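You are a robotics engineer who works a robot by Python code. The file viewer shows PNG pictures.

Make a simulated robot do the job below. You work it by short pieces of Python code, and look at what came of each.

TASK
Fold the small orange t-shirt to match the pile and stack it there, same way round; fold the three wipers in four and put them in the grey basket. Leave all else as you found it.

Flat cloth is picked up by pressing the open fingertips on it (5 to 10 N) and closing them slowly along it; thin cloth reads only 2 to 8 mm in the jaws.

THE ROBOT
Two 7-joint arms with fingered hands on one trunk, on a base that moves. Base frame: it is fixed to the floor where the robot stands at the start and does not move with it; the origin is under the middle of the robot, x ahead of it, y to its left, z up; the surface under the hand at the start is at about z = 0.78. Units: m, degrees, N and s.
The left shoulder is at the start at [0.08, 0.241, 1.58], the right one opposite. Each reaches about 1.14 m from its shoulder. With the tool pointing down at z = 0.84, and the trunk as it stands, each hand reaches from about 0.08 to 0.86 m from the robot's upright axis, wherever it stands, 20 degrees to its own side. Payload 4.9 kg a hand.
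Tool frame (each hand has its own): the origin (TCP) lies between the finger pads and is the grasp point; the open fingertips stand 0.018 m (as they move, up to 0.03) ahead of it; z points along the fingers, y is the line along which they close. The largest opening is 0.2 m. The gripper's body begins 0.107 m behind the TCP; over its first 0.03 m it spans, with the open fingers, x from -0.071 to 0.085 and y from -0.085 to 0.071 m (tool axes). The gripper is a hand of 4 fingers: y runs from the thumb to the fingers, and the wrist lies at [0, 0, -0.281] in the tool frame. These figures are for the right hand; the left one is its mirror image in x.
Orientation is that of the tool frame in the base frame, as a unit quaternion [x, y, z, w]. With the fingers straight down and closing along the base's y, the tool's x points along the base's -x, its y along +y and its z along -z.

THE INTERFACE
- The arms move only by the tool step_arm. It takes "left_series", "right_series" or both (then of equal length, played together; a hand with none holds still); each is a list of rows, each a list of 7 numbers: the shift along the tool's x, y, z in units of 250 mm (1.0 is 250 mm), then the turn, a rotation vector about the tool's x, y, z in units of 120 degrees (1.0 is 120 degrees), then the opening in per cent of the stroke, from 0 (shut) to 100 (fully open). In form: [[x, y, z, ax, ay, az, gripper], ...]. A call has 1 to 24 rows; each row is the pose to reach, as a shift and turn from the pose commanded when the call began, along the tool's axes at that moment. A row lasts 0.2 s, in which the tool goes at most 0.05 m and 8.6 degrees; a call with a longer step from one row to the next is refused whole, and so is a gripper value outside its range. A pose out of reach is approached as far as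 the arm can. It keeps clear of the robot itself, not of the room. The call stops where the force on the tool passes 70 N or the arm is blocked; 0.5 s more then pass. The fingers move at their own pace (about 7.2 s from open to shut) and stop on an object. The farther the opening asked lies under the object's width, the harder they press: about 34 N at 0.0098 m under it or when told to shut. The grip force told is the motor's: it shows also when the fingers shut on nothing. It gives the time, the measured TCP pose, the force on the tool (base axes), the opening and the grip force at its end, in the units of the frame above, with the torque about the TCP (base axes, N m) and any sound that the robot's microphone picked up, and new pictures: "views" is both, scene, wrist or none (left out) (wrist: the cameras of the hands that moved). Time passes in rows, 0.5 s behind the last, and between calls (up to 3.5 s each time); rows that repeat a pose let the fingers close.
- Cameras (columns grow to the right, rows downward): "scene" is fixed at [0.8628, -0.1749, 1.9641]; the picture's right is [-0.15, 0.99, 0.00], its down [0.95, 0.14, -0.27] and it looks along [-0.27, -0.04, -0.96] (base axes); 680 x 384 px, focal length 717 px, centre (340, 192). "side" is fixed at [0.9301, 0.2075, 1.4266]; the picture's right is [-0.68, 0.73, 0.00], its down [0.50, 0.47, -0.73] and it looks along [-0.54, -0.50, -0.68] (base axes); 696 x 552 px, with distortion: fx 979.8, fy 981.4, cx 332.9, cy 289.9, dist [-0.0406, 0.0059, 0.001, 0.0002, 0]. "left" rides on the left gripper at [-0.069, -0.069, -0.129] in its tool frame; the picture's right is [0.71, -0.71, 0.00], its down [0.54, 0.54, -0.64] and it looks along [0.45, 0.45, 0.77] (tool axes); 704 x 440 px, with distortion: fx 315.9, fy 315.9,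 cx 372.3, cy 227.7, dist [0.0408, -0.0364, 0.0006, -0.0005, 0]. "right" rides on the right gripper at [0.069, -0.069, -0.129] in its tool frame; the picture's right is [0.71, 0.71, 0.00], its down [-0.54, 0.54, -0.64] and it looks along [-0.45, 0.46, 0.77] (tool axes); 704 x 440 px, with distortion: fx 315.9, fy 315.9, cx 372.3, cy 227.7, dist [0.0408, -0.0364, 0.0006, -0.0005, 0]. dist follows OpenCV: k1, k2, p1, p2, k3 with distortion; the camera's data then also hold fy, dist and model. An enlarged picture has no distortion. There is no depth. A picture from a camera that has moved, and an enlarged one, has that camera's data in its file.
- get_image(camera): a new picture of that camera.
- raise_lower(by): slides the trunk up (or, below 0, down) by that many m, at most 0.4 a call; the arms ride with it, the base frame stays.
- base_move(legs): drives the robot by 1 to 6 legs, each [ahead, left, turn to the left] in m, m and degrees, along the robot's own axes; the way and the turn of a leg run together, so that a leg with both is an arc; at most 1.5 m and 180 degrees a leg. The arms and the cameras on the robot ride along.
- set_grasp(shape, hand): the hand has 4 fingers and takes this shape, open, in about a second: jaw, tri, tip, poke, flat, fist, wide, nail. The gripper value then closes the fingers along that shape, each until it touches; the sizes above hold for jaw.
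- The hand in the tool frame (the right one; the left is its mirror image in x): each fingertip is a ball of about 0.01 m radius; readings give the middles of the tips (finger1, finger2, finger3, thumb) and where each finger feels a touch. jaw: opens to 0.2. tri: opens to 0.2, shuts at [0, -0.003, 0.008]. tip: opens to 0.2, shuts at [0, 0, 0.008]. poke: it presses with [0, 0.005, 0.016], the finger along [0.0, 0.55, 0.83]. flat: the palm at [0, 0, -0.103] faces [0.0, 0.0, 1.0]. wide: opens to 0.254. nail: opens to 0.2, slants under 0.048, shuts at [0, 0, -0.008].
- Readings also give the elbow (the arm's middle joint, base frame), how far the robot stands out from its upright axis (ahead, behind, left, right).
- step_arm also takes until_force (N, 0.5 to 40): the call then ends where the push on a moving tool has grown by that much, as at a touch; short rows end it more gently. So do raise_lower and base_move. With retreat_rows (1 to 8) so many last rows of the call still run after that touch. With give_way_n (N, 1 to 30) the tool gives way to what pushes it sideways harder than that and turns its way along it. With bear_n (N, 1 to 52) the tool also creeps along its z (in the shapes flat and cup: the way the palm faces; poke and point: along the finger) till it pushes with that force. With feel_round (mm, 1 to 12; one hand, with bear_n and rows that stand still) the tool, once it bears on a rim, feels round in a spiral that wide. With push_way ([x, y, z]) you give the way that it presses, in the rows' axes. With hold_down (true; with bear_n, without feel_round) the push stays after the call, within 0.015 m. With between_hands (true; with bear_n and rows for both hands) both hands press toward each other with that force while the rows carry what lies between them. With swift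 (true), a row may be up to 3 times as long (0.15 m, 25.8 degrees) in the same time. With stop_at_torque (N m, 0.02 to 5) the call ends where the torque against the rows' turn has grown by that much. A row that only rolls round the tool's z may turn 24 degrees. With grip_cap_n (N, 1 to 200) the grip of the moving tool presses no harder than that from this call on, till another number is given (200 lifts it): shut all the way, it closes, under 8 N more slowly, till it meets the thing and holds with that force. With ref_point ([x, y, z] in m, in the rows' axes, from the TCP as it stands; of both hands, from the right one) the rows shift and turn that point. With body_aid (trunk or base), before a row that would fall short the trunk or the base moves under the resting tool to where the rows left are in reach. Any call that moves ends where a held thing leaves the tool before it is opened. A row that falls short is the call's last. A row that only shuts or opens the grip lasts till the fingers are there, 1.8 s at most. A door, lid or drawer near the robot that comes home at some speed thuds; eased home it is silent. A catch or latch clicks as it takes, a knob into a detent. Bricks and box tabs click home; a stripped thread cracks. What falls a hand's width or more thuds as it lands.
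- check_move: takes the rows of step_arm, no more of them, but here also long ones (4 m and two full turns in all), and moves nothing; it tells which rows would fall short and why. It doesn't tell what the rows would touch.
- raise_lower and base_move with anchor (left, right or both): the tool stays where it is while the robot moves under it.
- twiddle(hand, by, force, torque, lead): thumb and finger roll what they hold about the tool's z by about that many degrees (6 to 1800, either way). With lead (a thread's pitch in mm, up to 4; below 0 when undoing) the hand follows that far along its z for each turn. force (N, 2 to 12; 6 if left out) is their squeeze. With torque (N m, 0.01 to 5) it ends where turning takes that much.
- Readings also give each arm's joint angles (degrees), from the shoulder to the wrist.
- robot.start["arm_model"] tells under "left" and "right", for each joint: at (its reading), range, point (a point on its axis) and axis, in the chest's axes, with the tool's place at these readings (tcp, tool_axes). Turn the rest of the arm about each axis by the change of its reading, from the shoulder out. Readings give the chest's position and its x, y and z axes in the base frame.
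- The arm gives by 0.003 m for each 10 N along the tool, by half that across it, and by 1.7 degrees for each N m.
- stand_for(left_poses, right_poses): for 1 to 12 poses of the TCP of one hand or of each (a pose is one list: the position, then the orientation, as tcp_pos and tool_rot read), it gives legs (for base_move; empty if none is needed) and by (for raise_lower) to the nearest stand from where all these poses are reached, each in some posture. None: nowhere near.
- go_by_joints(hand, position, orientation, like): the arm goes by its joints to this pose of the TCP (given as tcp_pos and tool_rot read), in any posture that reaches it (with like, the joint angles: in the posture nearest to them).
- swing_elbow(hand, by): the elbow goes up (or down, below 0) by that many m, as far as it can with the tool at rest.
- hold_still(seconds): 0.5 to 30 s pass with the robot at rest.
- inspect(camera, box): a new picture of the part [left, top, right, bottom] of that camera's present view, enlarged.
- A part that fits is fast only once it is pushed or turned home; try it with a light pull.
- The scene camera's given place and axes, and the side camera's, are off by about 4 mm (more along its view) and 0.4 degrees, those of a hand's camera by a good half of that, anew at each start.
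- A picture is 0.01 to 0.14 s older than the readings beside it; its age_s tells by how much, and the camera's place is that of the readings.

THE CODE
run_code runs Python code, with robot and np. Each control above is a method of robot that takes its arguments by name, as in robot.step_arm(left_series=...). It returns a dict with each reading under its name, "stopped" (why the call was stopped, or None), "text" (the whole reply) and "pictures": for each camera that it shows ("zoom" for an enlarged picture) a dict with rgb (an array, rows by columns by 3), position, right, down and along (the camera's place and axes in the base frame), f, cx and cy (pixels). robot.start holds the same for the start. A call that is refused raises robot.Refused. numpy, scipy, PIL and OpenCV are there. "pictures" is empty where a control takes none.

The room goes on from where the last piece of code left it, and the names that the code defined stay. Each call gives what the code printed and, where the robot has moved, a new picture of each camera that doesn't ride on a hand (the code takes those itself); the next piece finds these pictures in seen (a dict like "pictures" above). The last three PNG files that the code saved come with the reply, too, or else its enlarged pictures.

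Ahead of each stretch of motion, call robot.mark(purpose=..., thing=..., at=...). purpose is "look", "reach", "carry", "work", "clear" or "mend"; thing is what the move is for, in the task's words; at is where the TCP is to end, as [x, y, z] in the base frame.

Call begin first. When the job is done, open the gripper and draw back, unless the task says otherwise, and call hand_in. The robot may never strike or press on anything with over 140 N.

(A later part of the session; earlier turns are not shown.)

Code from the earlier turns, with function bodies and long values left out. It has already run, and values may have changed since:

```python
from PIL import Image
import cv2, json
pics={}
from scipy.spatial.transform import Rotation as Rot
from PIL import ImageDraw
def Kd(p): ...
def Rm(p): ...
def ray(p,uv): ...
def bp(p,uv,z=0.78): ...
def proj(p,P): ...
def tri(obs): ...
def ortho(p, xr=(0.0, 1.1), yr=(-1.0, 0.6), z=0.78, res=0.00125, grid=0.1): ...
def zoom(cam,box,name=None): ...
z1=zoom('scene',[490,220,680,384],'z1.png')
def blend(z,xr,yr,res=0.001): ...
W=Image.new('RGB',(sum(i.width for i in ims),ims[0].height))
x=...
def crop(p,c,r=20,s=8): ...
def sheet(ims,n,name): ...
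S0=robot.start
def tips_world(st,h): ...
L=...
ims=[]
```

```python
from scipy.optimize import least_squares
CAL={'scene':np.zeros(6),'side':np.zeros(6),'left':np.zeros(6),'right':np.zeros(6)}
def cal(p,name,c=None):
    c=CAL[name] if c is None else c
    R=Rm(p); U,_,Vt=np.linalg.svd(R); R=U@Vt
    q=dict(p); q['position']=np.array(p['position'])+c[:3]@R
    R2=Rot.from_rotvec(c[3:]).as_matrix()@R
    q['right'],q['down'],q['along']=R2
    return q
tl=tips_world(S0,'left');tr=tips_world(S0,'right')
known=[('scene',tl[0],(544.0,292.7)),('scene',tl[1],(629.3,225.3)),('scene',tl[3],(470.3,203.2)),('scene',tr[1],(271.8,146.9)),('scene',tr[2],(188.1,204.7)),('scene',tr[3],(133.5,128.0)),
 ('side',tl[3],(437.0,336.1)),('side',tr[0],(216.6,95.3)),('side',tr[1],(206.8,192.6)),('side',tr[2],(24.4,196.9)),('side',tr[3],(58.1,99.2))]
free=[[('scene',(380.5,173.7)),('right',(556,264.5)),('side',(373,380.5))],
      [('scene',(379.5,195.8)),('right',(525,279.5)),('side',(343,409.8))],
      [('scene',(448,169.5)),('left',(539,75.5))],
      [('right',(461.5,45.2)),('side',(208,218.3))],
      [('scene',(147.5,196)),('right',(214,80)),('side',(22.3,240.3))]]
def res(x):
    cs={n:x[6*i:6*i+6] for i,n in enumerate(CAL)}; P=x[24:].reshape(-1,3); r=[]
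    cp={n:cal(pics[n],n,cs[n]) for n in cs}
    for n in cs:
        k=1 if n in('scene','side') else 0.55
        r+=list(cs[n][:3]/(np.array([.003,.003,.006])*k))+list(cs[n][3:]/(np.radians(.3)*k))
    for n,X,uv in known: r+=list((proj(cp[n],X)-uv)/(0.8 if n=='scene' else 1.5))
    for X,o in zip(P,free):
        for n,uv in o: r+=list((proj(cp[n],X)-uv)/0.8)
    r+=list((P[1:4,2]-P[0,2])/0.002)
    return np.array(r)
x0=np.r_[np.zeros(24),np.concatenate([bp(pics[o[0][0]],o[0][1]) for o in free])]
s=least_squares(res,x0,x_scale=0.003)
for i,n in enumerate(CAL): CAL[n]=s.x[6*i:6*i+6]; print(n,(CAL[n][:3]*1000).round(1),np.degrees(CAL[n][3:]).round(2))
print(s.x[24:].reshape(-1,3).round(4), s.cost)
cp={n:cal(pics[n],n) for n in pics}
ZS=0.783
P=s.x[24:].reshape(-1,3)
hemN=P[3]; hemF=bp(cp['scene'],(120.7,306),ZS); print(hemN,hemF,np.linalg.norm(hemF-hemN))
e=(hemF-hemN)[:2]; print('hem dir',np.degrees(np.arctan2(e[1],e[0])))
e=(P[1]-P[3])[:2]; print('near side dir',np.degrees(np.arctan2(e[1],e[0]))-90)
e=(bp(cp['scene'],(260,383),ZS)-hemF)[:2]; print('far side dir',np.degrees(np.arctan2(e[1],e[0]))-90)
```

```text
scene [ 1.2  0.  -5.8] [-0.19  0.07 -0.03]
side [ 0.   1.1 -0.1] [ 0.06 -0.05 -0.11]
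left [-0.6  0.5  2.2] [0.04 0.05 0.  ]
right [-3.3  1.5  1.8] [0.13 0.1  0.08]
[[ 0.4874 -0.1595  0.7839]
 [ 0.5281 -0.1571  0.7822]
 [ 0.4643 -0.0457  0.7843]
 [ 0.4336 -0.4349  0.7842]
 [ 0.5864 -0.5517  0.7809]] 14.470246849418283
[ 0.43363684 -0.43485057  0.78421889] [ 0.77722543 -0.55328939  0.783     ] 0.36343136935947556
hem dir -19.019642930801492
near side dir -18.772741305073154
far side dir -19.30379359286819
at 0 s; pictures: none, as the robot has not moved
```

```python
TH=np.radians(-19.0)
eB=np.array([np.cos(TH),np.sin(TH),0]); eA=np.array([-np.sin(TH),np.cos(TH),0]); eZ=np.array([0,0,1.])
MT=np.array([eB,eA,eZ]).T
def W(B,A,z): return MT@np.array([B,A,z],float)
def T(P): return np.array(P,float)@MT
def orthoT(p,Br=(0.35,1.1),Ar=(-0.6,0.6),z=0.783,res=0.001,grid=0.05,M=None):
    M=MT if M is None else M
    xs=np.arange(Br[1],Br[0],-res); ys=np.arange(Ar[1],Ar[0],-res)
    X,Y=np.meshgrid(xs,ys,indexing='ij')
    uv=proj(p,np.c_[X.ravel(),Y.ravel(),np.full(X.size,z)]@M.T)
    uv=np.nan_to_num(uv,nan=-10).astype(np.float32).reshape(X.shape+(2,))
    im=Image.fromarray(cv2.remap(p['rgb'],uv[...,0],uv[...,1],cv2.INTER_CUBIC))
    if grid:
        d=ImageDraw.Draw(im,'RGBA')
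        for x in np.arange(np.ceil(Br[0]/grid)*grid,Br[1],grid):
            v=(Br[1]-x)/res; d.line([(0,v),(im.width,v)],fill=(255,255,255,50)); d.text((2,v),f'B{x:.2f}',fill=(255,255,0))
        for y in np.arange(np.ceil(Ar[0]/grid)*grid,Ar[1],grid):
            u=(Ar[1]-y)/res; d.line([(u,0),(u,im.height)],fill=(255,255,255,50)); d.text((u+2,2),f'A{y:.2f}',fill=(255,255,0))
    return im
orthoT(cp['scene']).save('o1.png'); orthoT(cp['right']).save('o2.png')
for n,X in [('hemN',hemN),('hemF',hemF),('armpit',P[1]),('slv in',P[0]),('slv out',P[2]),('neck',bp(cp['scene'],(457.5,319.5),ZS)),('shoulder',bp(cp['scene'],(458.5,252),ZS))]: print(n,T(X).round(4))

AM=robot.start['arm_model']
def fk(h,q,full=False):
    m=AM[h]; R=np.eye(3); t=np.zeros(3); pts=[];axs=[]
    for i in range(7):
        ax=np.array(m['axis'][i]);ax=ax/np.linalg.norm(ax); pt=np.array(m['point'][i])
        pts.append(R@pt+t); axs.append(R@ax)
        Ri=Rot.from_rotvec(ax*np.radians(q[i]-m['at'][i])).as_matrix()
        t=t+R@(pt-Ri@pt); R=R@Ri
    p=R@np.array(m['tcp'])+t; Rt=R@np.array(m['tool_axes']).T
    return (p,Rt,np.array(pts),np.array(axs)) if full else (p,Rt)
def ik(h,p,R,chest,head,q0,w=0.0005):
    Rc=Rot.from_euler('z',head,degrees=True).as_matrix()
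    pl=Rc.T@(np.array(p)-np.array(chest)); Rl=Rc.T@R
    rg=np.array(AM[h]['range']); q0=np.clip(q0,rg[:,0]+3.1,rg[:,1]-3.1)
    def f(q):
        pp,RR=fk(h,q); return np.r_[(pp-pl)*10,Rot.from_matrix(RR@Rl.T).as_rotvec()*2,(q-q0)*w*0.1]
    s=least_squares(f,q0,bounds=(rg[:,0]+3,rg[:,1]-3),max_nfev=60)
    pp,RR,pts,_=fk(h,s.x,True)
    return s.x,np.linalg.norm(pp-pl),np.degrees(np.linalg.norm(Rot.from_matrix(RR@Rl.T).as_rotvec())),Rc@pts[3]+chest
def ori(yaw,tilt=0,tdir=0):
    # tool y heading (deg, table frame: 0=+B, 90=+A); wrist leans by tilt toward heading tdir
    a=TH+np.radians(yaw); y=np.array([np.cos(a),np.sin(a),0]); z=-eZ; x=np.cross(y,z)
    R=np.array([x,y,z]).T
    d=TH+np.radians(tdir); ax=np.cross(eZ,[np.cos(d),np.sin(d),0])
    return Rot.from_rotvec(ax*np.radians(tilt)).as_matrix()@R
for h in AM:
    p,R,pts,ax=fk(h,AM[h]['at'],True); print(h,np.linalg.norm(pts[3]-pts[1]),np.linalg.norm(pts[5]-pts[3]),np.linalg.norm(p-pts[5]))
    p,R,pts,ax=fk(h,np.zeros(7),True); print(pts.round(3),ax.round(2),p.round(3),R.round(2))
```

```text
hemN [ 0.5516 -0.27    0.7842]
hemF [ 0.915  -0.2701  0.783 ]
armpit [0.5504 0.0234 0.7822]
slv in [0.5127 0.0079 0.7839]
slv out [0.4538 0.108  0.7843]
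neck [0.6796 0.2317 0.783 ]
shoulder [0.5768 0.1859 0.783 ]
left 0.44909568022861235 0.4149050252768699 0.28070388312241074
[[ 0.075  0.244  0.11 ]
 [ 0.075  0.244  0.   ]
 [ 0.075  0.243 -0.134]
 [ 0.118  0.243 -0.447]
 [ 0.077  0.243 -0.579]
 [ 0.078  0.242 -0.86 ]
 [ 0.078  0.242 -0.93 ]] [[-0.  0.  1.]
 [ 0. -1.  0.]
 [-0.  0.  1.]
 [-0. -1.  0.]
 [-0.  0.  1.]
 [-0. -1.  0.]
 [-0.  0.  1.]] [ 0.078  0.242 -1.141] [[ 0.  1.  0.]
 [ 1. -0. -0.]
 [-0.  0. -1.]]
right 0.4490812398664634 0.4148406561560716 0.2807051477974709
[[ 0.075 -0.238  0.111]
 [ 0.075 -0.238  0.001]
 [ 0.076 -0.238 -0.133]
 [ 0.118 -0.239 -0.446]
 [ 0.077 -0.239 -0.578]
 [ 0.078 -0.24  -0.859]
 [ 0.078 -0.24  -0.929]] [[ 0. -0. -1.]
 [-0. -1.  0.]
 [ 0. -0. -1.]
 [-0. -1.  0.]
 [ 0. -0. -1.]
 [-0. -1.  0.]
 [ 0. -0. -1.]] [ 0.079 -0.24  -1.14 ] [[ 0.  1.  0.]
 [ 1. -0. -0.]
 [-0.  0. -1.]]
at 0 s; pictures: o1.png, o2.png
```

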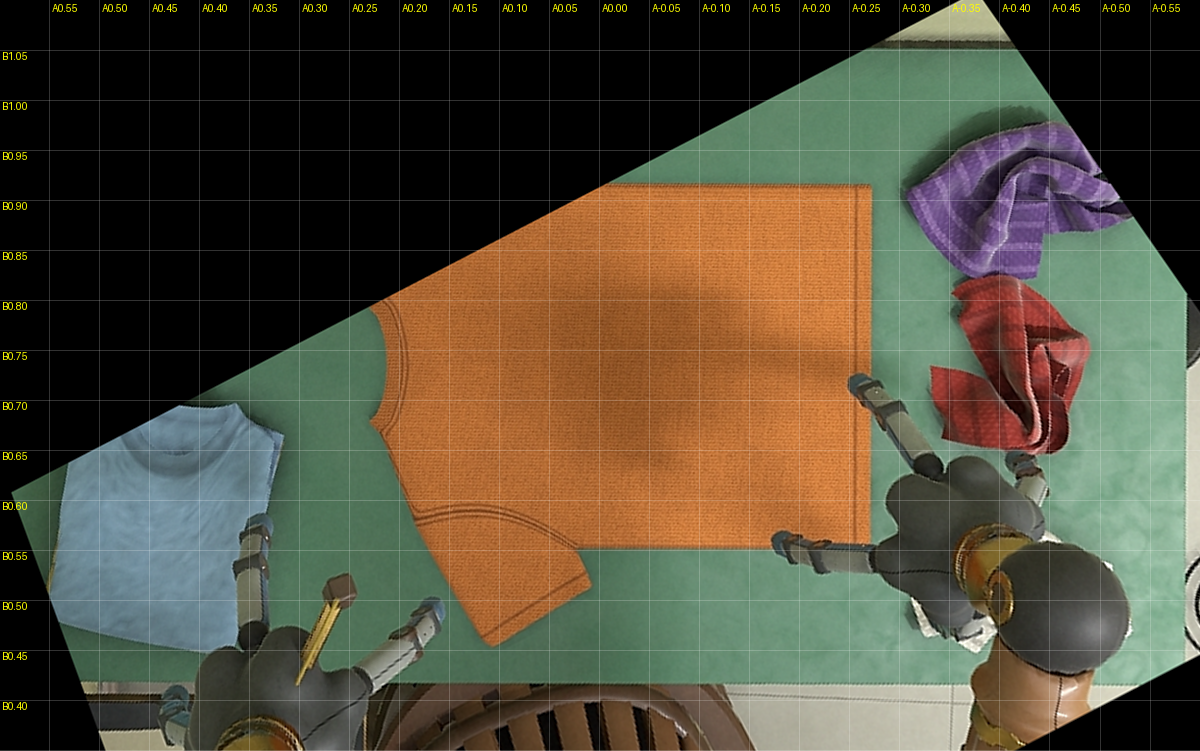

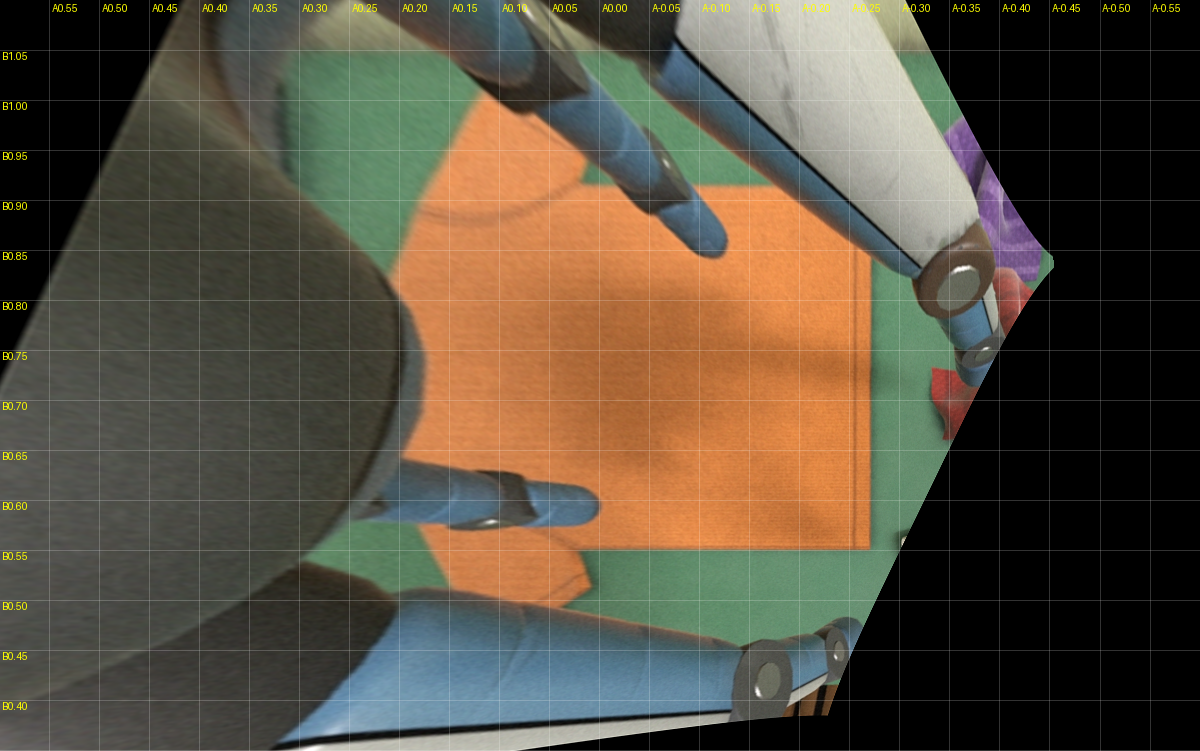

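```python
def stand(B,A,head,zc):
    return W(B,A,zc),np.degrees(TH)+head
qn={'right':np.array([-10,25,30,90,-20,-80,-90.]),'left':np.array([-10,25,30,90,-20,-80,-90.])}
def test(ch,hd,lst):
    for h,pos,o in lst:
        q,ep,er,el=ik(h,W(*pos),ori(*o),ch,hd,qn[h])
        print(h,pos,o,'q',q.round(0),'err %.3f %.1f'%(ep,er),'elbow',T(el).round(2))
p,R,pts,ax=fk('left',qn['left'],True); print(p,pts[3]); p,R,pts,ax=fk('right',qn['right'],True); print(p,pts[3])
p,R,pts,ax=fk('right',[30,25,60,90,-20,-80,-90.],True); print(p,pts[3])
qn={'right':np.array([-40,45,-50,90,35,-80,-90.]),'left':np.array([-40,45,-50,90,35,-80,-90.])}
p,R,pts,ax=fk('right',qn['right'],True); print(p,pts[3]);p,R,pts,ax=fk('left',qn['left'],True); print(p,pts[3])
for px in [(341,60),(345,35),(365,80),(367,40),(375,3),(552,100),(560,110)]:
    r=ray(cp['scene'],px)[0]; o=cp['scene']['position']; t=-(o[:2]@r[:2])/(r[:2]@r[:2]); X=o+t*r; print(px,'r %.3f z %.2f'%(np.linalg.norm(X[:2]),X[2]))
```

```text
[ 0.79259689  0.45496281 -0.51243742] [ 0.29798468  0.22489026 -0.38944368]
[ 0.79263446 -0.45130966 -0.5107469 ] [ 0.29804883 -0.22082818 -0.38864541]
[ 0.24264554 -0.89234659 -0.60412195] [ 0.23831689 -0.37380527 -0.39497705]
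[ 0.2597477   0.55107879 -0.36291565] [ 0.31234691  0.00090341 -0.296211  ]
[ 0.25966419 -0.54681009 -0.36126972] [ 0.312243    0.00362    -0.29634873]
(341, 60) r 0.298 z 0.29
(345, 35) r 0.288 z 0.42
(365, 80) r 0.232 z 0.13
(367, 40) r 0.234 z 0.36
(375, 3) r 0.222 z 0.53
(552, 100) r 0.255 z 0.39
(560, 110) r 0.284 z 0.38
at 0 s; pictures: none, as the robot has not moved
```

```python
qn={'right':np.array([45,55,-65,90,50,-90,-90.]),'left':np.array([45,55,-65,90,50,-90,-90.])}
p,R,pts,ax=fk('right',qn['right'],True); print(p,pts[3],R.round(2))
ch,hd=stand(0.1,-0.03,0,1.33)
test(ch,hd,[('left',(0.48,0.09,0.80),(-90,)),('left',(0.79,0.09,0.81),(-90,)),('left',(0.985,0.09,0.80),(-90,)),('left',(0.985,0.09,0.80),(-90,10,180)),('left',(0.83,0.09,0.93),(-90,)),
 ('right',(0.56,-0.23,0.80),(90,)),('right',(0.905,-0.23,0.80),(90,)),
 ('left',(0.81,-0.25,0.80),(180,10,0)),('left',(0.81,0.2,0.80),(180,10,0)),('right',(0.66,-0.25,0.80),(0,10,180)),('right',(0.66,0.2,0.80),(0,10,180)),
 ('right',(0.70,0.33,1.08),(79,)),('left',(0.72,0.47,1.08),(-101,)),('right',(0.48,0.37,0.85),(79,)),('left',(0.5,0.51,0.85),(-101,))])
```

```text
[ 0.8179316  -0.26985867 -0.38303383] [ 0.36849389 -0.47820624 -0.23998672] [[-0.81 -0.49  0.32]
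 [-0.47  0.87  0.14]
 [-0.35 -0.04 -0.94]]
left (0.48, 0.09, 0.8) (-90,) q [  71.   37. -117.  134.   36. -111.  -24.] err 0.000 0.0 elbow [0.3  0.44 0.96]
left (0.79, 0.09, 0.81) (-90,) q [  31.   44.  -68.   89.   42. -104.  -47.] err 0.000 0.0 elbow [0.47 0.35 1.02]
left (0.985, 0.09, 0.8) (-90,) q [  3.  66. -60.  26.  53. -81. -70.] err 0.000 0.0 elbow [0.59 0.2  1.17]
left (0.985, 0.09, 0.8) (-90, 10, 180) q [ 14.  58. -63.  51.  44. -80. -59.] err 0.000 0.0 elbow [0.56 0.27 1.11]
left (0.83, 0.09, 0.93) (-90,) q [  26.   55.  -63.   88.   51. -111.  -45.] err 0.000 0.0 elbow [0.53 0.35 1.09]
right (0.56, -0.23, 0.8) (90,) q [  76.   37. -106.  127.   39. -110.  -41.] err 0.000 0.0 elbow [ 0.28 -0.51  0.97]
right (0.905, -0.23, 0.8) (90,) q [ 26.  54. -64.  64.  47. -94. -62.] err 0.000 0.0 elbow [ 0.53 -0.4   1.08]
left (0.81, -0.25, 0.8) (180, 10, 0) q [ -29.   70.  -58.   12.   62.  -84. -142.] err 0.000 0.0 elbow [ 0.53 -0.02  1.2 ]
left (0.81, 0.2, 0.8) (180, 10, 0) q [  37.   57.  -80.   76.   62.  -99. -144.] err 0.000 0.0 elbow [0.5  0.41 1.09]
right (0.66, -0.25, 0.8) (0, 10, 180) q [  72.   19.  -86.  120.   17. -110.   23.] err 0.000 0.0 elbow [ 0.26 -0.39  0.91]
right (0.66, 0.2, 0.8) (0, 10, 180) q [ -15.   35.  -49.   85.   18. -104.   65.] err 0.000 0.0 elbow [ 0.44 -0.17  0.98]
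right (0.7, 0.33, 1.08) (79,) q [ -25.   78.  -60.   57.   63. -107.   -4.] err 0.000 0.0 elbow [ 0.56 -0.05  1.26]
left (0.72, 0.47, 1.08) (-101,) q [  70.   73.  -71.  103.   77. -112.  -74.] err 0.000 0.0 elbow [0.36 0.61 1.21]
right (0.48, 0.37, 0.85) (79,) q [ -32.   54.  -64.   74.   48. -101.   14.] err 0.000 0.0 elbow [ 0.47 -0.04  1.08]
left (0.5, 0.51, 0.85) (-101,) q [ 104.   74. -109.  123.   66.  -83.  -78.] err 0.000 0.0 elbow [0.11 0.64 1.19]
at 0 s; pictures: none, as the robot has not moved
```

```python
ST=dict(robot.start)
def upd(r,verbose=True):
    global ST
    for k,v in r.items():
        if k not in('pictures',): ST[k]=v
    if verbose: brief()
    return r
def pose(h): return np.array(ST[h+'_tcp_pos'],float),Rot.from_quat(ST[h+'_tool_rot']).as_matrix()
def brief():
    print('t',ST['time'],'stopped:',ST['stopped'],'| base',ST['robot x, y, heading'],'chest z',ST['chest position'][2])
    for h in('left','right'):
        p,R=pose(h); y=T(R[:,1]); z=T(R[:,2])
        print(' ',h,T(p).round(4),'yaw %.0f z'%np.degrees(np.arctan2(y[1],y[0])),z.round(2),'w',ST[h+'_gripper_width'],'gf',ST[h+'_gripper_force'],'F',T(ST[h+'_wrist_force']).round(1),'q',np.round(ST[h+'_joint angles']).astype(int).tolist(),'el',T(ST[h+'_elbow']).round(2))
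def mark(purpose,thing,at): robot.mark(purpose=purpose,thing=thing,at=[round(float(v),3) for v in at])
mark('reach','small orange t-shirt',W(0.48,0.09,0.80))
r=upd(robot.set_grasp(shape='tip',hand='left'),False)
r=upd(robot.set_grasp(shape='tip',hand='right'))
print(r['text'])
```

```text
t 1.8 stopped: None | base [0.0012, -0.0014, -0.2] chest z 1.5801
  left [0.5245 0.264  1.0079] yaw 109 z [-0.  0. -1.] w 0.1996 gf 0.1 F [0.  0.2 0.1] q [-78, 46, 93, 103, -46, -97, 66] el [0.2  0.   1.27]
  right [ 0.6283 -0.2544  0.9211] yaw 109 z [-0.  0. -1.] w 0.1999 gf 0.1 F [-0.3 -0.1 -0.1] q [6, 3, 20, 102, -1, -105, -116] el [ 0.22 -0.2   1.14]
time: 1.8
left_tcp_pos: [0.5819, 0.0789, 1.0079]
left_tool_rot: [0.0, 1.0, 0.001, -0.001]
left_wrist_force: [0.1, 0.2, 0.1]
left_wrist_torque: [-0.07, 0.02, 0.01]
left_gripper_width: 0.1996
left_gripper_force: 0.1
left_shape: tip
left_fingertips: [[-0.1459, -0.0004, -0.0127], [0.001, 0.1096, 0.0075], [0.1463, 0.0001, -0.0124], [-0.0005, -0.1097, 0.0075]]
left_joint angles: [-77.5, 45.9, 93.0, 103.4, -46.3, -97.1, 65.7]
left_elbow: [0.19, -0.062, 1.268]
right_tcp_pos: [0.5112, -0.4451, 0.9211]
right_tool_rot: [0.0, 1.0, 0.001, -0.001]
right_wrist_force: [-0.3, 0.0, -0.1]
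right_wrist_torque: [0.01, -0.05, 0.02]
right_gripper_width: 0.1999
right_gripper_force: 0.1
right_shape: tip
right_fingertips: [[0.1437, 0.0003, -0.0112], [-0.0002, 0.1085, 0.0089], [-0.1447, 0.0006, -0.0112], [-0.0007, -0.11, 0.0078]]
right_joint angles: [6.2, 3.1, 20.0, 102.3, -1.1, -105.2, -116.5]
right_elbow: [0.141, -0.262, 1.1359]
trunk travel left (down, up): [-0.598, 0.242]
robot x, y, heading: [0.0012, -0.0014, -0.2]
stands out: [0.74, 0.3, 0.34, 0.57]
chest position: [0.0049, -0.0028, 1.5801]
chest axes: [[1.0, 0.0, -0.0031], [0.0, 1.0, 0.0017], [0.0031, -0.0017, 1.0]]
at 2 s; pictures: scene, side
```

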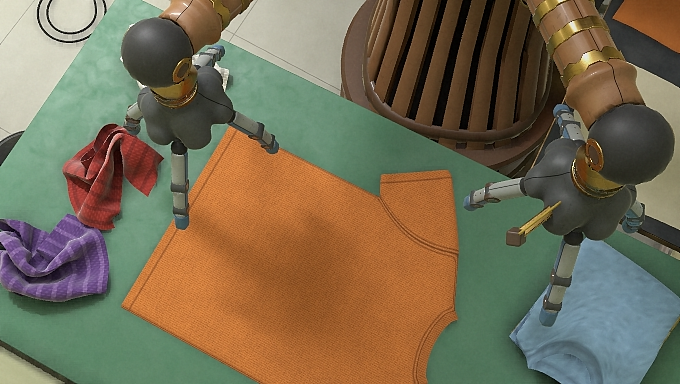

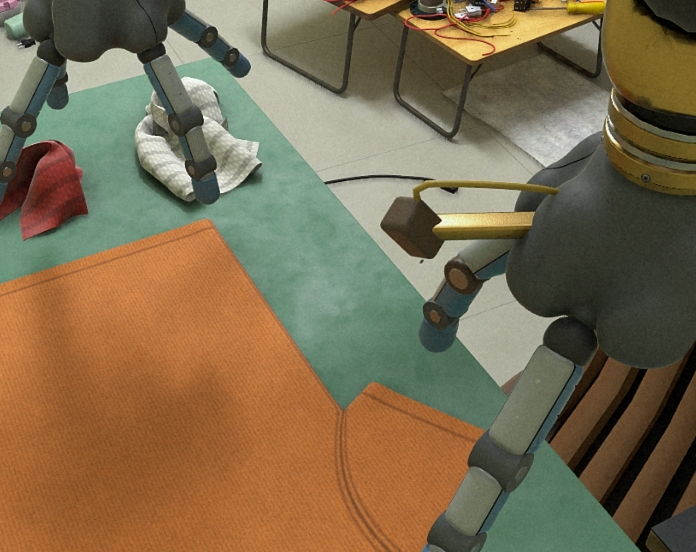

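```python
def chest(): return np.array(ST['chest position']),ST['robot x, y, heading'][2]
def sim_joint(h,q0,q1,n=10):
    ch,hd=chest(); Rc=Rot.from_euler('z',hd,degrees=True).as_matrix()
    for s in np.linspace(0,1,n+1):
        p,R,pts,_=fk(h,np.array(q0)*(1-s)+np.array(q1)*s,True); p=Rc@p+ch; R=Rc@R
        low=min((p+R@np.array(t))[2] for t in ST[h+'_fingertips'])-0.01
        print('%.1f'%s,T(p).round(3),T(R[:,2]).round(2),'low %.3f'%low,'el',T(Rc@pts[3]+ch).round(2))
ch,hd=chest()
q,ep,er,el=ik('left',W(0.49,0.10,0.90),ori(-80),ch,hd,np.array([0,35,-40,90,30,-90,-50.]))
print(q.round(0),ep,er,T(el).round(2))
sim_joint('left',ST['left_joint angles'],q)
qL=q
```

```text
[  12.   13.  -58.   93.   11. -100.  -52.] 5.24869755639187e-06 0.0005132555760427965 [0.12 0.29 1.15]
0.0 [0.524 0.262 1.011] [ 0.  0. -1.] low 0.994 el [0.2  0.   1.27]
0.1 [0.605 0.299 1.076] [ 0.17  0.07 -0.98] low 1.053 el [0.23 0.04 1.26]
0.2 [0.662 0.322 1.132] [ 0.3   0.12 -0.95] low 1.095 el [0.25 0.09 1.25]
0.3 [0.7   0.328 1.171] [ 0.38  0.16 -0.91] low 1.117 el [0.26 0.13 1.24]
0.4 [0.721 0.319 1.185] [ 0.43  0.18 -0.89] low 1.119 el [0.26 0.17 1.22]
0.5 [0.726 0.3   1.174] [ 0.44  0.18 -0.88] low 1.105 el [0.25 0.21 1.21]
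0.6 [0.715 0.272 1.138] [ 0.41  0.17 -0.9 ] low 1.077 el [0.23 0.24 1.2 ]
0.7 [0.685 0.238 1.084] [ 0.35  0.14 -0.93] low 1.038 el [0.21 0.26 1.18]
0.8 [0.637 0.198 1.021] [ 0.26  0.1  -0.96] low 0.986 el [0.18 0.28 1.17]
0.9 [0.571 0.153 0.956] [ 0.14  0.05 -0.99] low 0.937 el [0.15 0.29 1.16]
1.0 [0.49 0.1  0.9 ] [-0.  0. -1.] low 0.882 el [0.12 0.29 1.15]
at 2 s; pictures: none, as the robot has not moved
```

```python
from scipy.spatial.transform import Slerp
GR={'left':100.,'right':100.}
def pct(w): return float(np.clip(w/0.2*100,0,100))
def rows_from(h,traj,base=None):
    p0,R0=pose(h) if base is None else base; out=[]
    for p,R,g in traj:
        d=R0.T@(np.array(p)-p0)/0.25; rv=np.degrees(Rot.from_matrix(R0.T@R).as_rotvec())/120
        out.append([float(v) for v in d]+[float(v) for v in rv]+[float(g)])
    return out
def ease(n,a=0.25):
    # trapezoid speed profile, n samples ending at 1
    t=(np.arange(n)+0.5)/n; v=np.minimum(1,np.minimum(t/a+0.15,(1-t)/a+0.15)) if a>0 else np.ones(n)
    s=np.cumsum(v); return s/s[-1]
def bez(pts,s):
    pts=[np.array(p,float) for p in pts]
    while len(pts)>1: pts=[a*(1-s)+b*s for a,b in zip(pts[:-1],pts[1:])]
    return pts[0]
def curve(pts,Rs,g,n,a=0.25,rs=None):
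    # Bezier through control points pts (world), by arc length; Rs: list of orientations spread over the way
    u=np.linspace(0,1,200); C=np.array([bez(pts,x) for x in u]); L=np.r_[0,np.cumsum(np.linalg.norm(np.diff(C,axis=0),axis=1))]+u*1e-9
    sl=Slerp(np.linspace(0,1,len(Rs)) if rs is None else rs,Rot.from_matrix(np.array(Rs))); out=[]
    for k,s in enumerate(ease(n,a)):
        s=min(s,1.0); p=bez(pts,np.interp(s*L[-1],L,u)); out.append((p,sl(s).as_matrix(),g(s) if callable(g) else g))
    return out
def steps(h,traj):
    p,R=pose(h); m=0;a=0
    for q,Q,g in traj:
        m=max(m,np.linalg.norm(q-p)); a=max(a,np.degrees(Rot.from_matrix(R.T@Q).magnitude())); p,R=q,Q
    return round(m,4),round(a,1)
def check(left=None,right=None):
    kw={}
    for h,t in(('left',left),('right',right)):
        if t is not None:
            print(h,'max step',steps(h,t))
            idx=np.unique(np.linspace(0,len(t)-1,min(24,len(t))).round().astype(int)); kw[h+'_series']=rows_from(h,[t[i] for i in idx])
    r=robot.check_move(**kw); print(r['text']); return r
LOG=[]
def run(left=None,right=None,verbose=True,**kw):
    n=len(left if left is not None else right); k=int(np.ceil(n/24)); b=np.linspace(0,n,k+1).round().astype(int)
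    for i in range(k):
        a={}
        for h,t in(('left',left),('right',right)):
            if t is not None: a[h+'_series']=rows_from(h,t[b[i]:b[i+1]]); GR[h]=t[b[i+1]-1][2]
        r=upd(robot.step_arm(**a,**kw),False); LOG.append(r['text'])
        if r['stopped']: break
    if verbose: brief()
    return r
pl,Rl=pose('left');pr,Rr=pose('right')
tL=curve([pl,W(0.50,0.11,0.98),W(0.485,0.095,0.88)],[Rl,ori(195),ori(280)],pct(0.04),24,0.12)
tR=curve([pr,W(0.57,-0.235,0.91),W(0.565,-0.23,0.88)],[Rr,ori(90)],pct(0.04),24,0.12)
check(tL,tR)
tL2=curve([pl,W(0.50,0.11,0.98),W(0.485,0.095,0.88)],[Rl,ori(15),ori(-80)],pct(0.04),24,0.12)
r=check(tL2,tR); print(r.keys())
```

```text
left max step (np.float64(0.0105), np.float64(7.8))
right max step (np.float64(0.0038), np.float64(0.9))
left hand would fall short: row 17, 18, 19, 20, 21, 22, 23, 24 (row 17: joint 3, 7 at its end (1 is at the shoulder); short by 0.006 m and 4.0 degrees; another posture of the arm reaches the last pose; with body_aid the robot looks for a place from which the rows are in reach)
left fingertips at the last pose, as now bent (base frame): [[0.344, -0.044, 0.893], [0.472, -0.176, 0.873], [0.633, -0.09, 0.894], [0.506, 0.041, 0.872]]
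right fingertips at the last pose, as now bent (base frame): [[0.322, -0.354, 0.892], [0.494, -0.297, 0.873], [0.595, -0.447, 0.892], [0.423, -0.504, 0.873]]
left max step (np.float64(0.0105), np.float64(8.6))
right max step (np.float64(0.0038), np.float64(0.9))
left hand would fall short: row 22, 23, 24 (row 22: the arm would meet the other arm; short by 0.002 m and 83.0 degrees; another posture of the arm reaches the last pose; with body_aid the robot looks for a place from which the rows are in reach)
left fingertips at the last pose, as now bent (base frame): [[0.344, -0.044, 0.893], [0.472, -0.176, 0.873], [0.633, -0.09, 0.894], [0.506, 0.041, 0.872]]
right fingertips at the last pose, as now bent (base frame): [[0.322, -0.354, 0.892], [0.494, -0.297, 0.873], [0.595, -0.447, 0.892], [0.423, -0.504, 0.873]]
dict_keys(['stopped', 'text', 'left hand would fall short', 'left fingertips at the last pose, as now bent (base frame)', 'right fingertips at the last pose, as now bent (base frame)', 'pictures'])
at 2 s; pictures: scene, side
```

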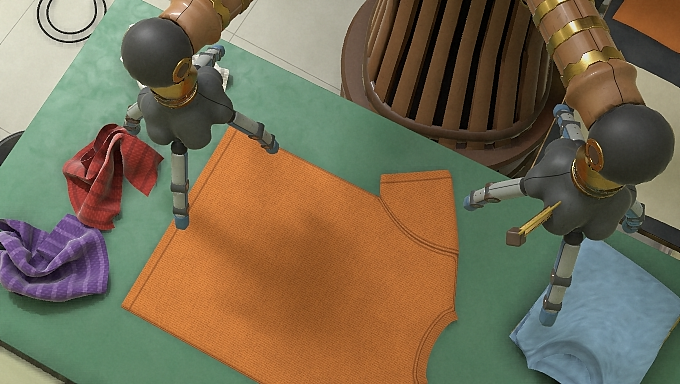

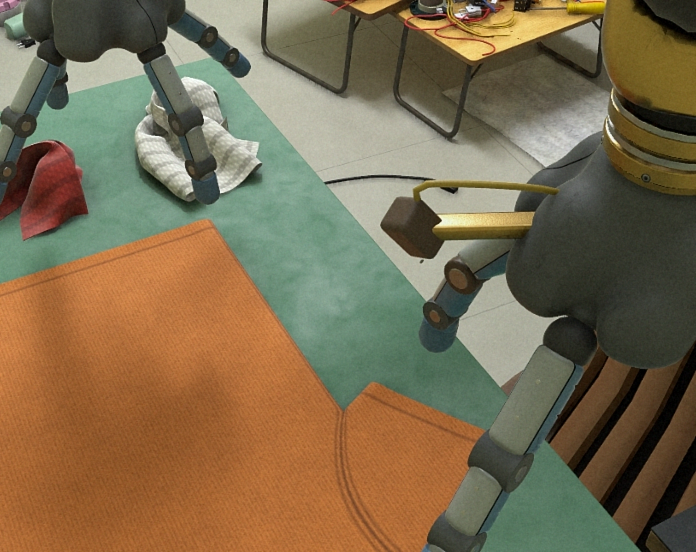

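```python
def quat(R): return [float(v) for v in Rot.from_matrix(R).as_quat()]
mark('reach','small orange t-shirt',W(0.48,0.085,0.80))
try:
    r=upd(robot.go_by_joints(hand='left',position=[float(v) for v in W(0.49,0.11,0.92)],orientation=quat(ori(-75)),like=[float(v) for v in qL]))
except robot.Refused as e: print('refused',e)
```

```text
t 9.1 stopped: None | base [0.0012, -0.0014, -0.2] chest z 1.5802
  left [0.4905 0.1103 0.9197] yaw -75 z [-0.01  0.   -1.  ] w 0.1996 gf 0.0 F [1.  0.1 0.4] q [11, 12, -54, 96, 10, -103, -49] el [0.11 0.28 1.15]
  right [ 0.6283 -0.2544  0.9211] yaw 109 z [-0.  0. -1.] w 0.1996 gf 0.0 F [ 0.9 -0.  -1.1] q [6, 3, 20, 102, -1, -105, -117] el [ 0.22 -0.2   1.14]
at 9 s; pictures: scene, side
```

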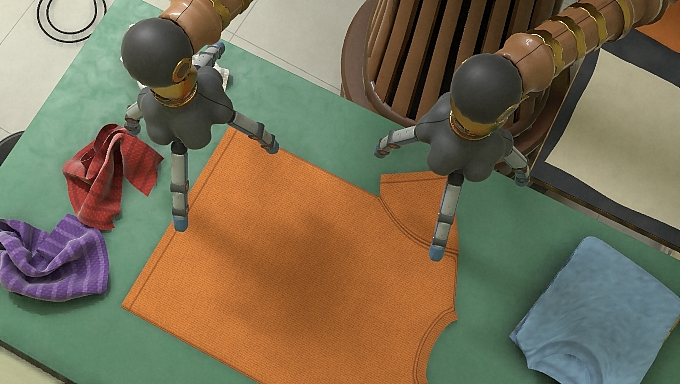

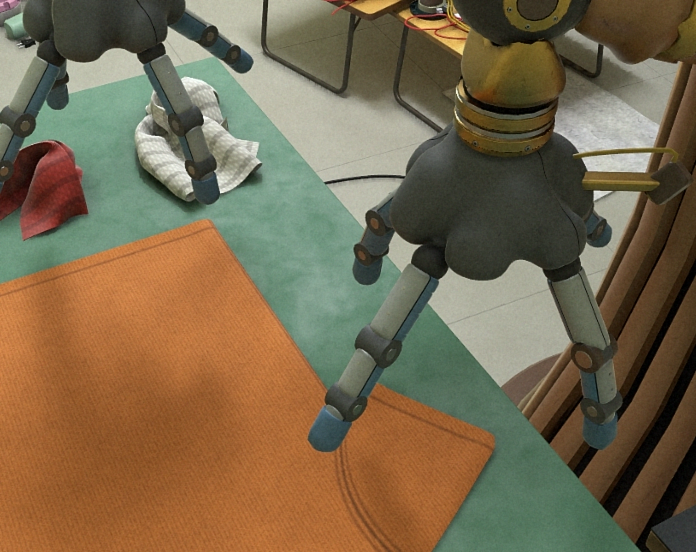

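```python
def snap(c):
    p=robot.get_image(camera=c)['pictures'][c]; return cal(p,c)
def zoomc(c,box):
    return cal(robot.inspect(camera=c,box=[int(v) for v in box])['pictures']['zoom'],c)
pile0=zoomc('scene',[470,220,680,384]); scene1=snap('scene')
orthoT(pile0,(0.42,0.76),(0.27,0.6),0.82,0.0005).save('o1.png')
mark('reach','small orange t-shirt',W(0.48,0.085,0.80))
r=upd(robot.base_move(legs=[[0.088,-0.045,-18.8]],anchor='both'))
if not r['stopped']:
    r=upd(robot.raise_lower(by=-0.18,anchor='both'))
print(T([*ST['robot x, y, heading'][:2],0]))
pl_=snap('left');pr_=snap('right')
sheet([Image.fromarray(pl_['rgb']),Image.fromarray(pr_['rgb'])],2,'h.png')
```

```text
t 11.6 stopped: None | base [0.0602, -0.0374, -13.6] chest z 1.5797
  left [0.4906 0.1101 0.9197] yaw -75 z [-0.  0. -1.] w 0.1996 gf 0.1 F [-0.5  0.3 -1.3] q [26, -12, -42, 114, -8, -105, -67] el [0.08 0.17 1.14]
  right [ 0.6288 -0.2541  0.9212] yaw 109 z [ 0. -0. -1.] w 0.1996 gf 0.0 F [-0.1 -0.6 -0.7] q [-4, 0, 10, 105, 0, -105, -110] el [ 0.22 -0.25  1.13]
t 13.2 stopped: None | base [0.0602, -0.0373, -13.6] chest z 1.5163
  left [0.4902 0.1109 0.9203] yaw -75 z [-0.  0. -1.] w 0.1996 gf 0.1 F [-0.9  1.  -1.9] q [26, -10, -44, 121, -7, -114, -66] el [0.1  0.18 1.07]
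  right [ 0.6286 -0.2535  0.922 ] yaw 109 z [ 0. -0. -1.] w 0.1996 gf 0.1 F [-0.4 -0.4 -1. ] q [-2, 2, 8, 112, 0, -114, -110] el [ 0.23 -0.25  1.07]
[ 0.06906391 -0.01566864  0.        ]
at 13 s; pictures: scene, side, o1.png, h.png
```

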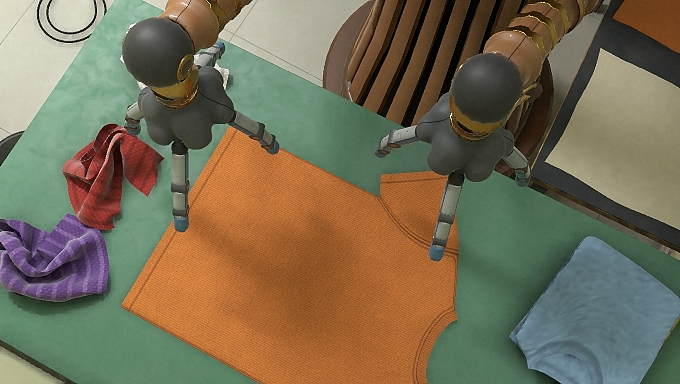

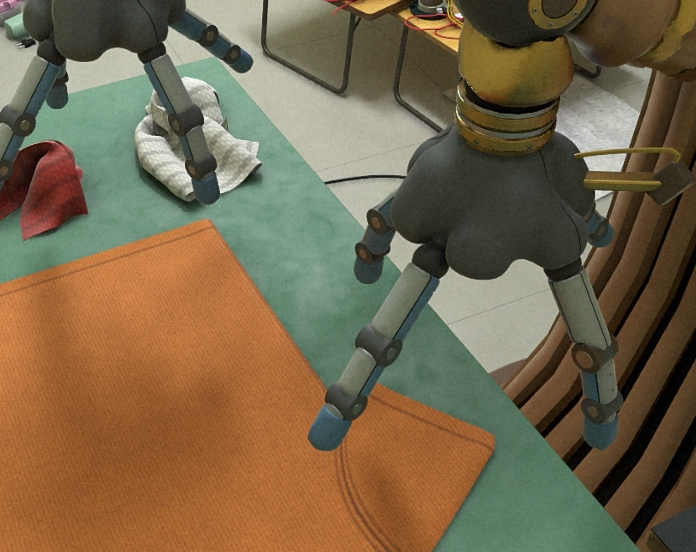

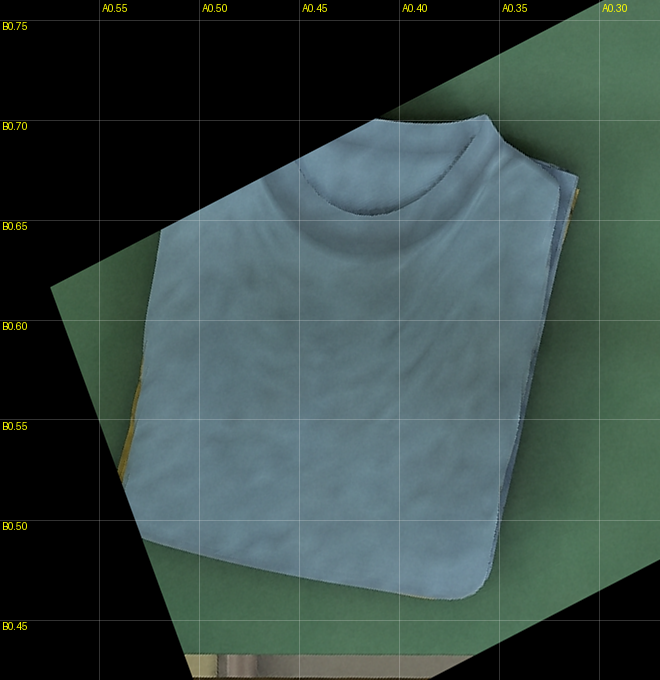

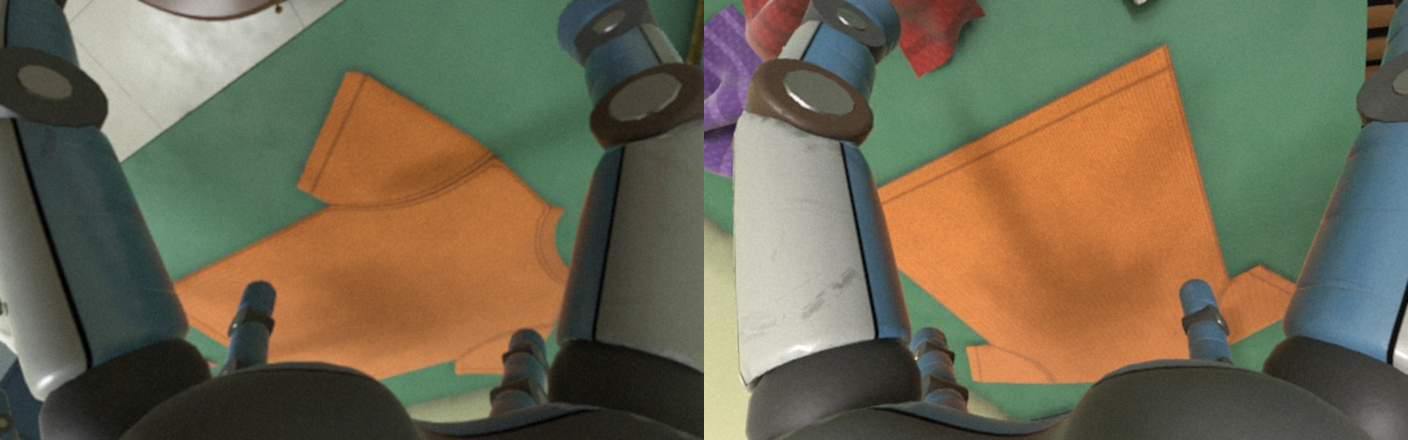

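```python
print(ST['text'][:400]); print(ST['text'][-500:])
sheet([orthoT(pl_,(0.40,0.72),(-0.06,0.27),0.783,0.0005),orthoT(pr_,(0.45,0.77),(-0.38,-0.05),0.783,0.0005)],2,'o1.png')
pl,Rl=pose('left');pr,Rr=pose('right')
tL=[(W(0.485,0.085,0.80),ori(-70),20),(W(0.55,0.085,0.90),ori(-80),20),(W(0.68,0.085,0.91),ori(-95),20),(W(0.79,0.085,0.81),ori(-110),20),(W(0.83,0.085,0.85),ori(-110),20)]
tR=[(W(0.565,-0.23,0.80),ori(90),20),(W(0.60,-0.23,0.86),ori(90),20),(W(0.66,-0.23,0.86),ori(90),20),(W(0.71,-0.23,0.81),ori(90),20),(W(0.75,-0.23,0.85),ori(90),20)]
r=check(tL,tR)
```

```text
time: 13.2
left_tcp_pos: [0.4996, -0.0547, 0.9203]
left_tool_rot: [0.999, -0.036, -0.002, -0.002]
left_wrist_force: [-0.5, 1.2, -1.9]
left_wrist_torque: [-0.29, 0.13, 0.28]
left_gripper_width: 0.1996
left_gripper_force: 0.1
left_shape: tip
left_fingertips: [[-0.1459, -0.0004, -0.0127], [0.001, 0.1096, 0.0075], [0.1463, 0.0001, -0.0124], [-0.0005, -0.1097, 0.0075]]
left_joint angles: [25.9, -9.6, -
_shape: tip
right_fingertips: [[0.1445, 0.0008, -0.0134], [-0.0002, 0.1085, 0.0089], [-0.1447, -0.0003, -0.0135], [-0.0007, -0.11, 0.0078]]
right_joint angles: [-2.0, 2.5, 8.2, 111.9, -0.5, -114.2, -109.9]
right_elbow: [0.139, -0.31, 1.072]
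trunk travel left (down, up): [-0.534, 0.306]
robot x, y, heading: [0.0602, -0.0373, -13.6]
stands out: [0.69, 0.3, 0.34, 0.41]
chest position: [0.0622, -0.041, 1.5163]
chest axes: [[0.9727, -0.2321, -0.0024], [0.2321, 0.9727, 0.0006], [0.0022, -0.0011, 1.0]]
left max step (np.float64(0.1487), np.float64(15.0))
right max step (np.float64(0.1396), np.float64(19.2))
every row is in reach
left fingertips at the last pose, as now bent (base frame): [[0.699, -0.099, 0.863], [0.744, -0.276, 0.842], [0.926, -0.282, 0.863], [0.882, -0.105, 0.842]]
right fingertips at the last pose, as now bent (base frame): [[0.496, -0.414, 0.863], [0.669, -0.358, 0.842], [0.771, -0.509, 0.863], [0.598, -0.565, 0.842]]
at 13 s; pictures: scene, side, o1.png
```

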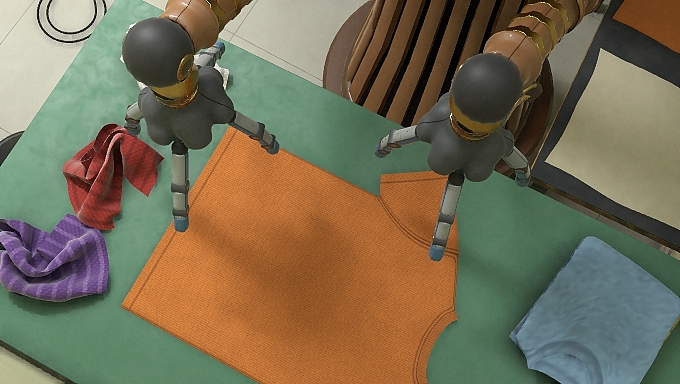

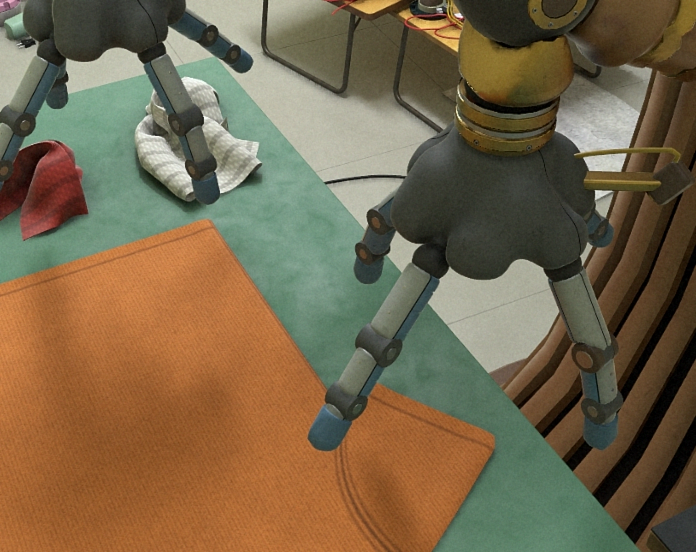

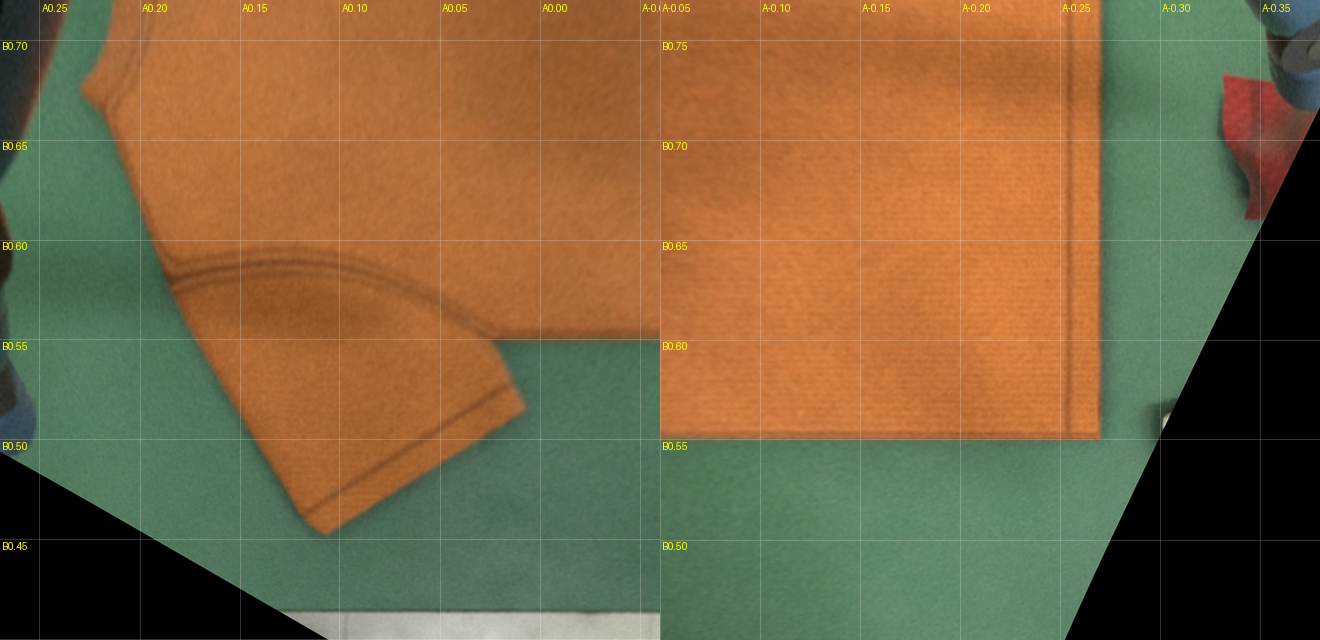

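```python
pl,Rl=pose('left');pr,Rr=pose('right')
gL=np.array([0.485,0.079]); gR=np.array([0.563,-0.230])
tL=curve([pl,W(*gL,0.90),W(*gL,0.82)],[Rl,ori(-57),ori(-57)],pct(0.04),24,0.2,rs=[0,0.7,1])
tR=curve([pr,W(*gR,0.92),W(*gR,0.82)],[Rr,ori(90),ori(90)],pct(0.04),24,0.2,rs=[0,0.7,1])
r=check(tL,tR)
if 'every row' in r['text']:
    mark('reach','small orange t-shirt',W(*gL,0.80))
    run(tL,tR)
    print(ST['left_fingertips'],ST['right_fingertips'])
    pl_=snap('left');pr_=snap('right')
    sheet([Image.fromarray(pl_['rgb']),Image.fromarray(pr_['rgb'])],2,'h.png')
```

```text
left max step (np.float64(0.0053), np.float64(1.3))
right max step (np.float64(0.0068), np.float64(1.3))
every row is in reach
left fingertips at the last pose, as now bent (base frame): [[0.343, -0.12, 0.832], [0.511, -0.191, 0.812], [0.626, -0.049, 0.832], [0.458, 0.022, 0.811]]
right fingertips at the last pose, as now bent (base frame): [[0.32, -0.353, 0.833], [0.492, -0.297, 0.812], [0.594, -0.448, 0.833], [0.421, -0.504, 0.812]]
t 19.1 stopped: None | base [0.0602, -0.0373, -13.6] chest z 1.5163
  left [0.4849 0.0786 0.8194] yaw -57 z [ 0. -0. -1.] w 0.0391 gf 0.0 F [1.  1.4 2.4] q [26, -13, -45, 109, -9, -99, -46] el [0.08 0.17 1.07]
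  right [ 0.5625 -0.2298  0.82  ] yaw 90 z [ 0. -0. -1.] w 0.0399 gf 0.1 F [-0.2 -0.5 -0.2] q [-4, -8, 5, 109, 0, -100, -86] el [ 0.15 -0.26  1.07]
[[-0.146, -0.0004, -0.0149], [-0.0003, 0.0288, 0.0083], [0.1463, 0.0001, -0.0124], [0.0003, -0.0295, 0.0094]] [[0.1463, 0.0005, -0.0128], [0.0, 0.0306, 0.0076], [-0.1458, 0.0, -0.013], [0.0, -0.0294, 0.0081]]
at 19 s; pictures: scene, side, h.png
```

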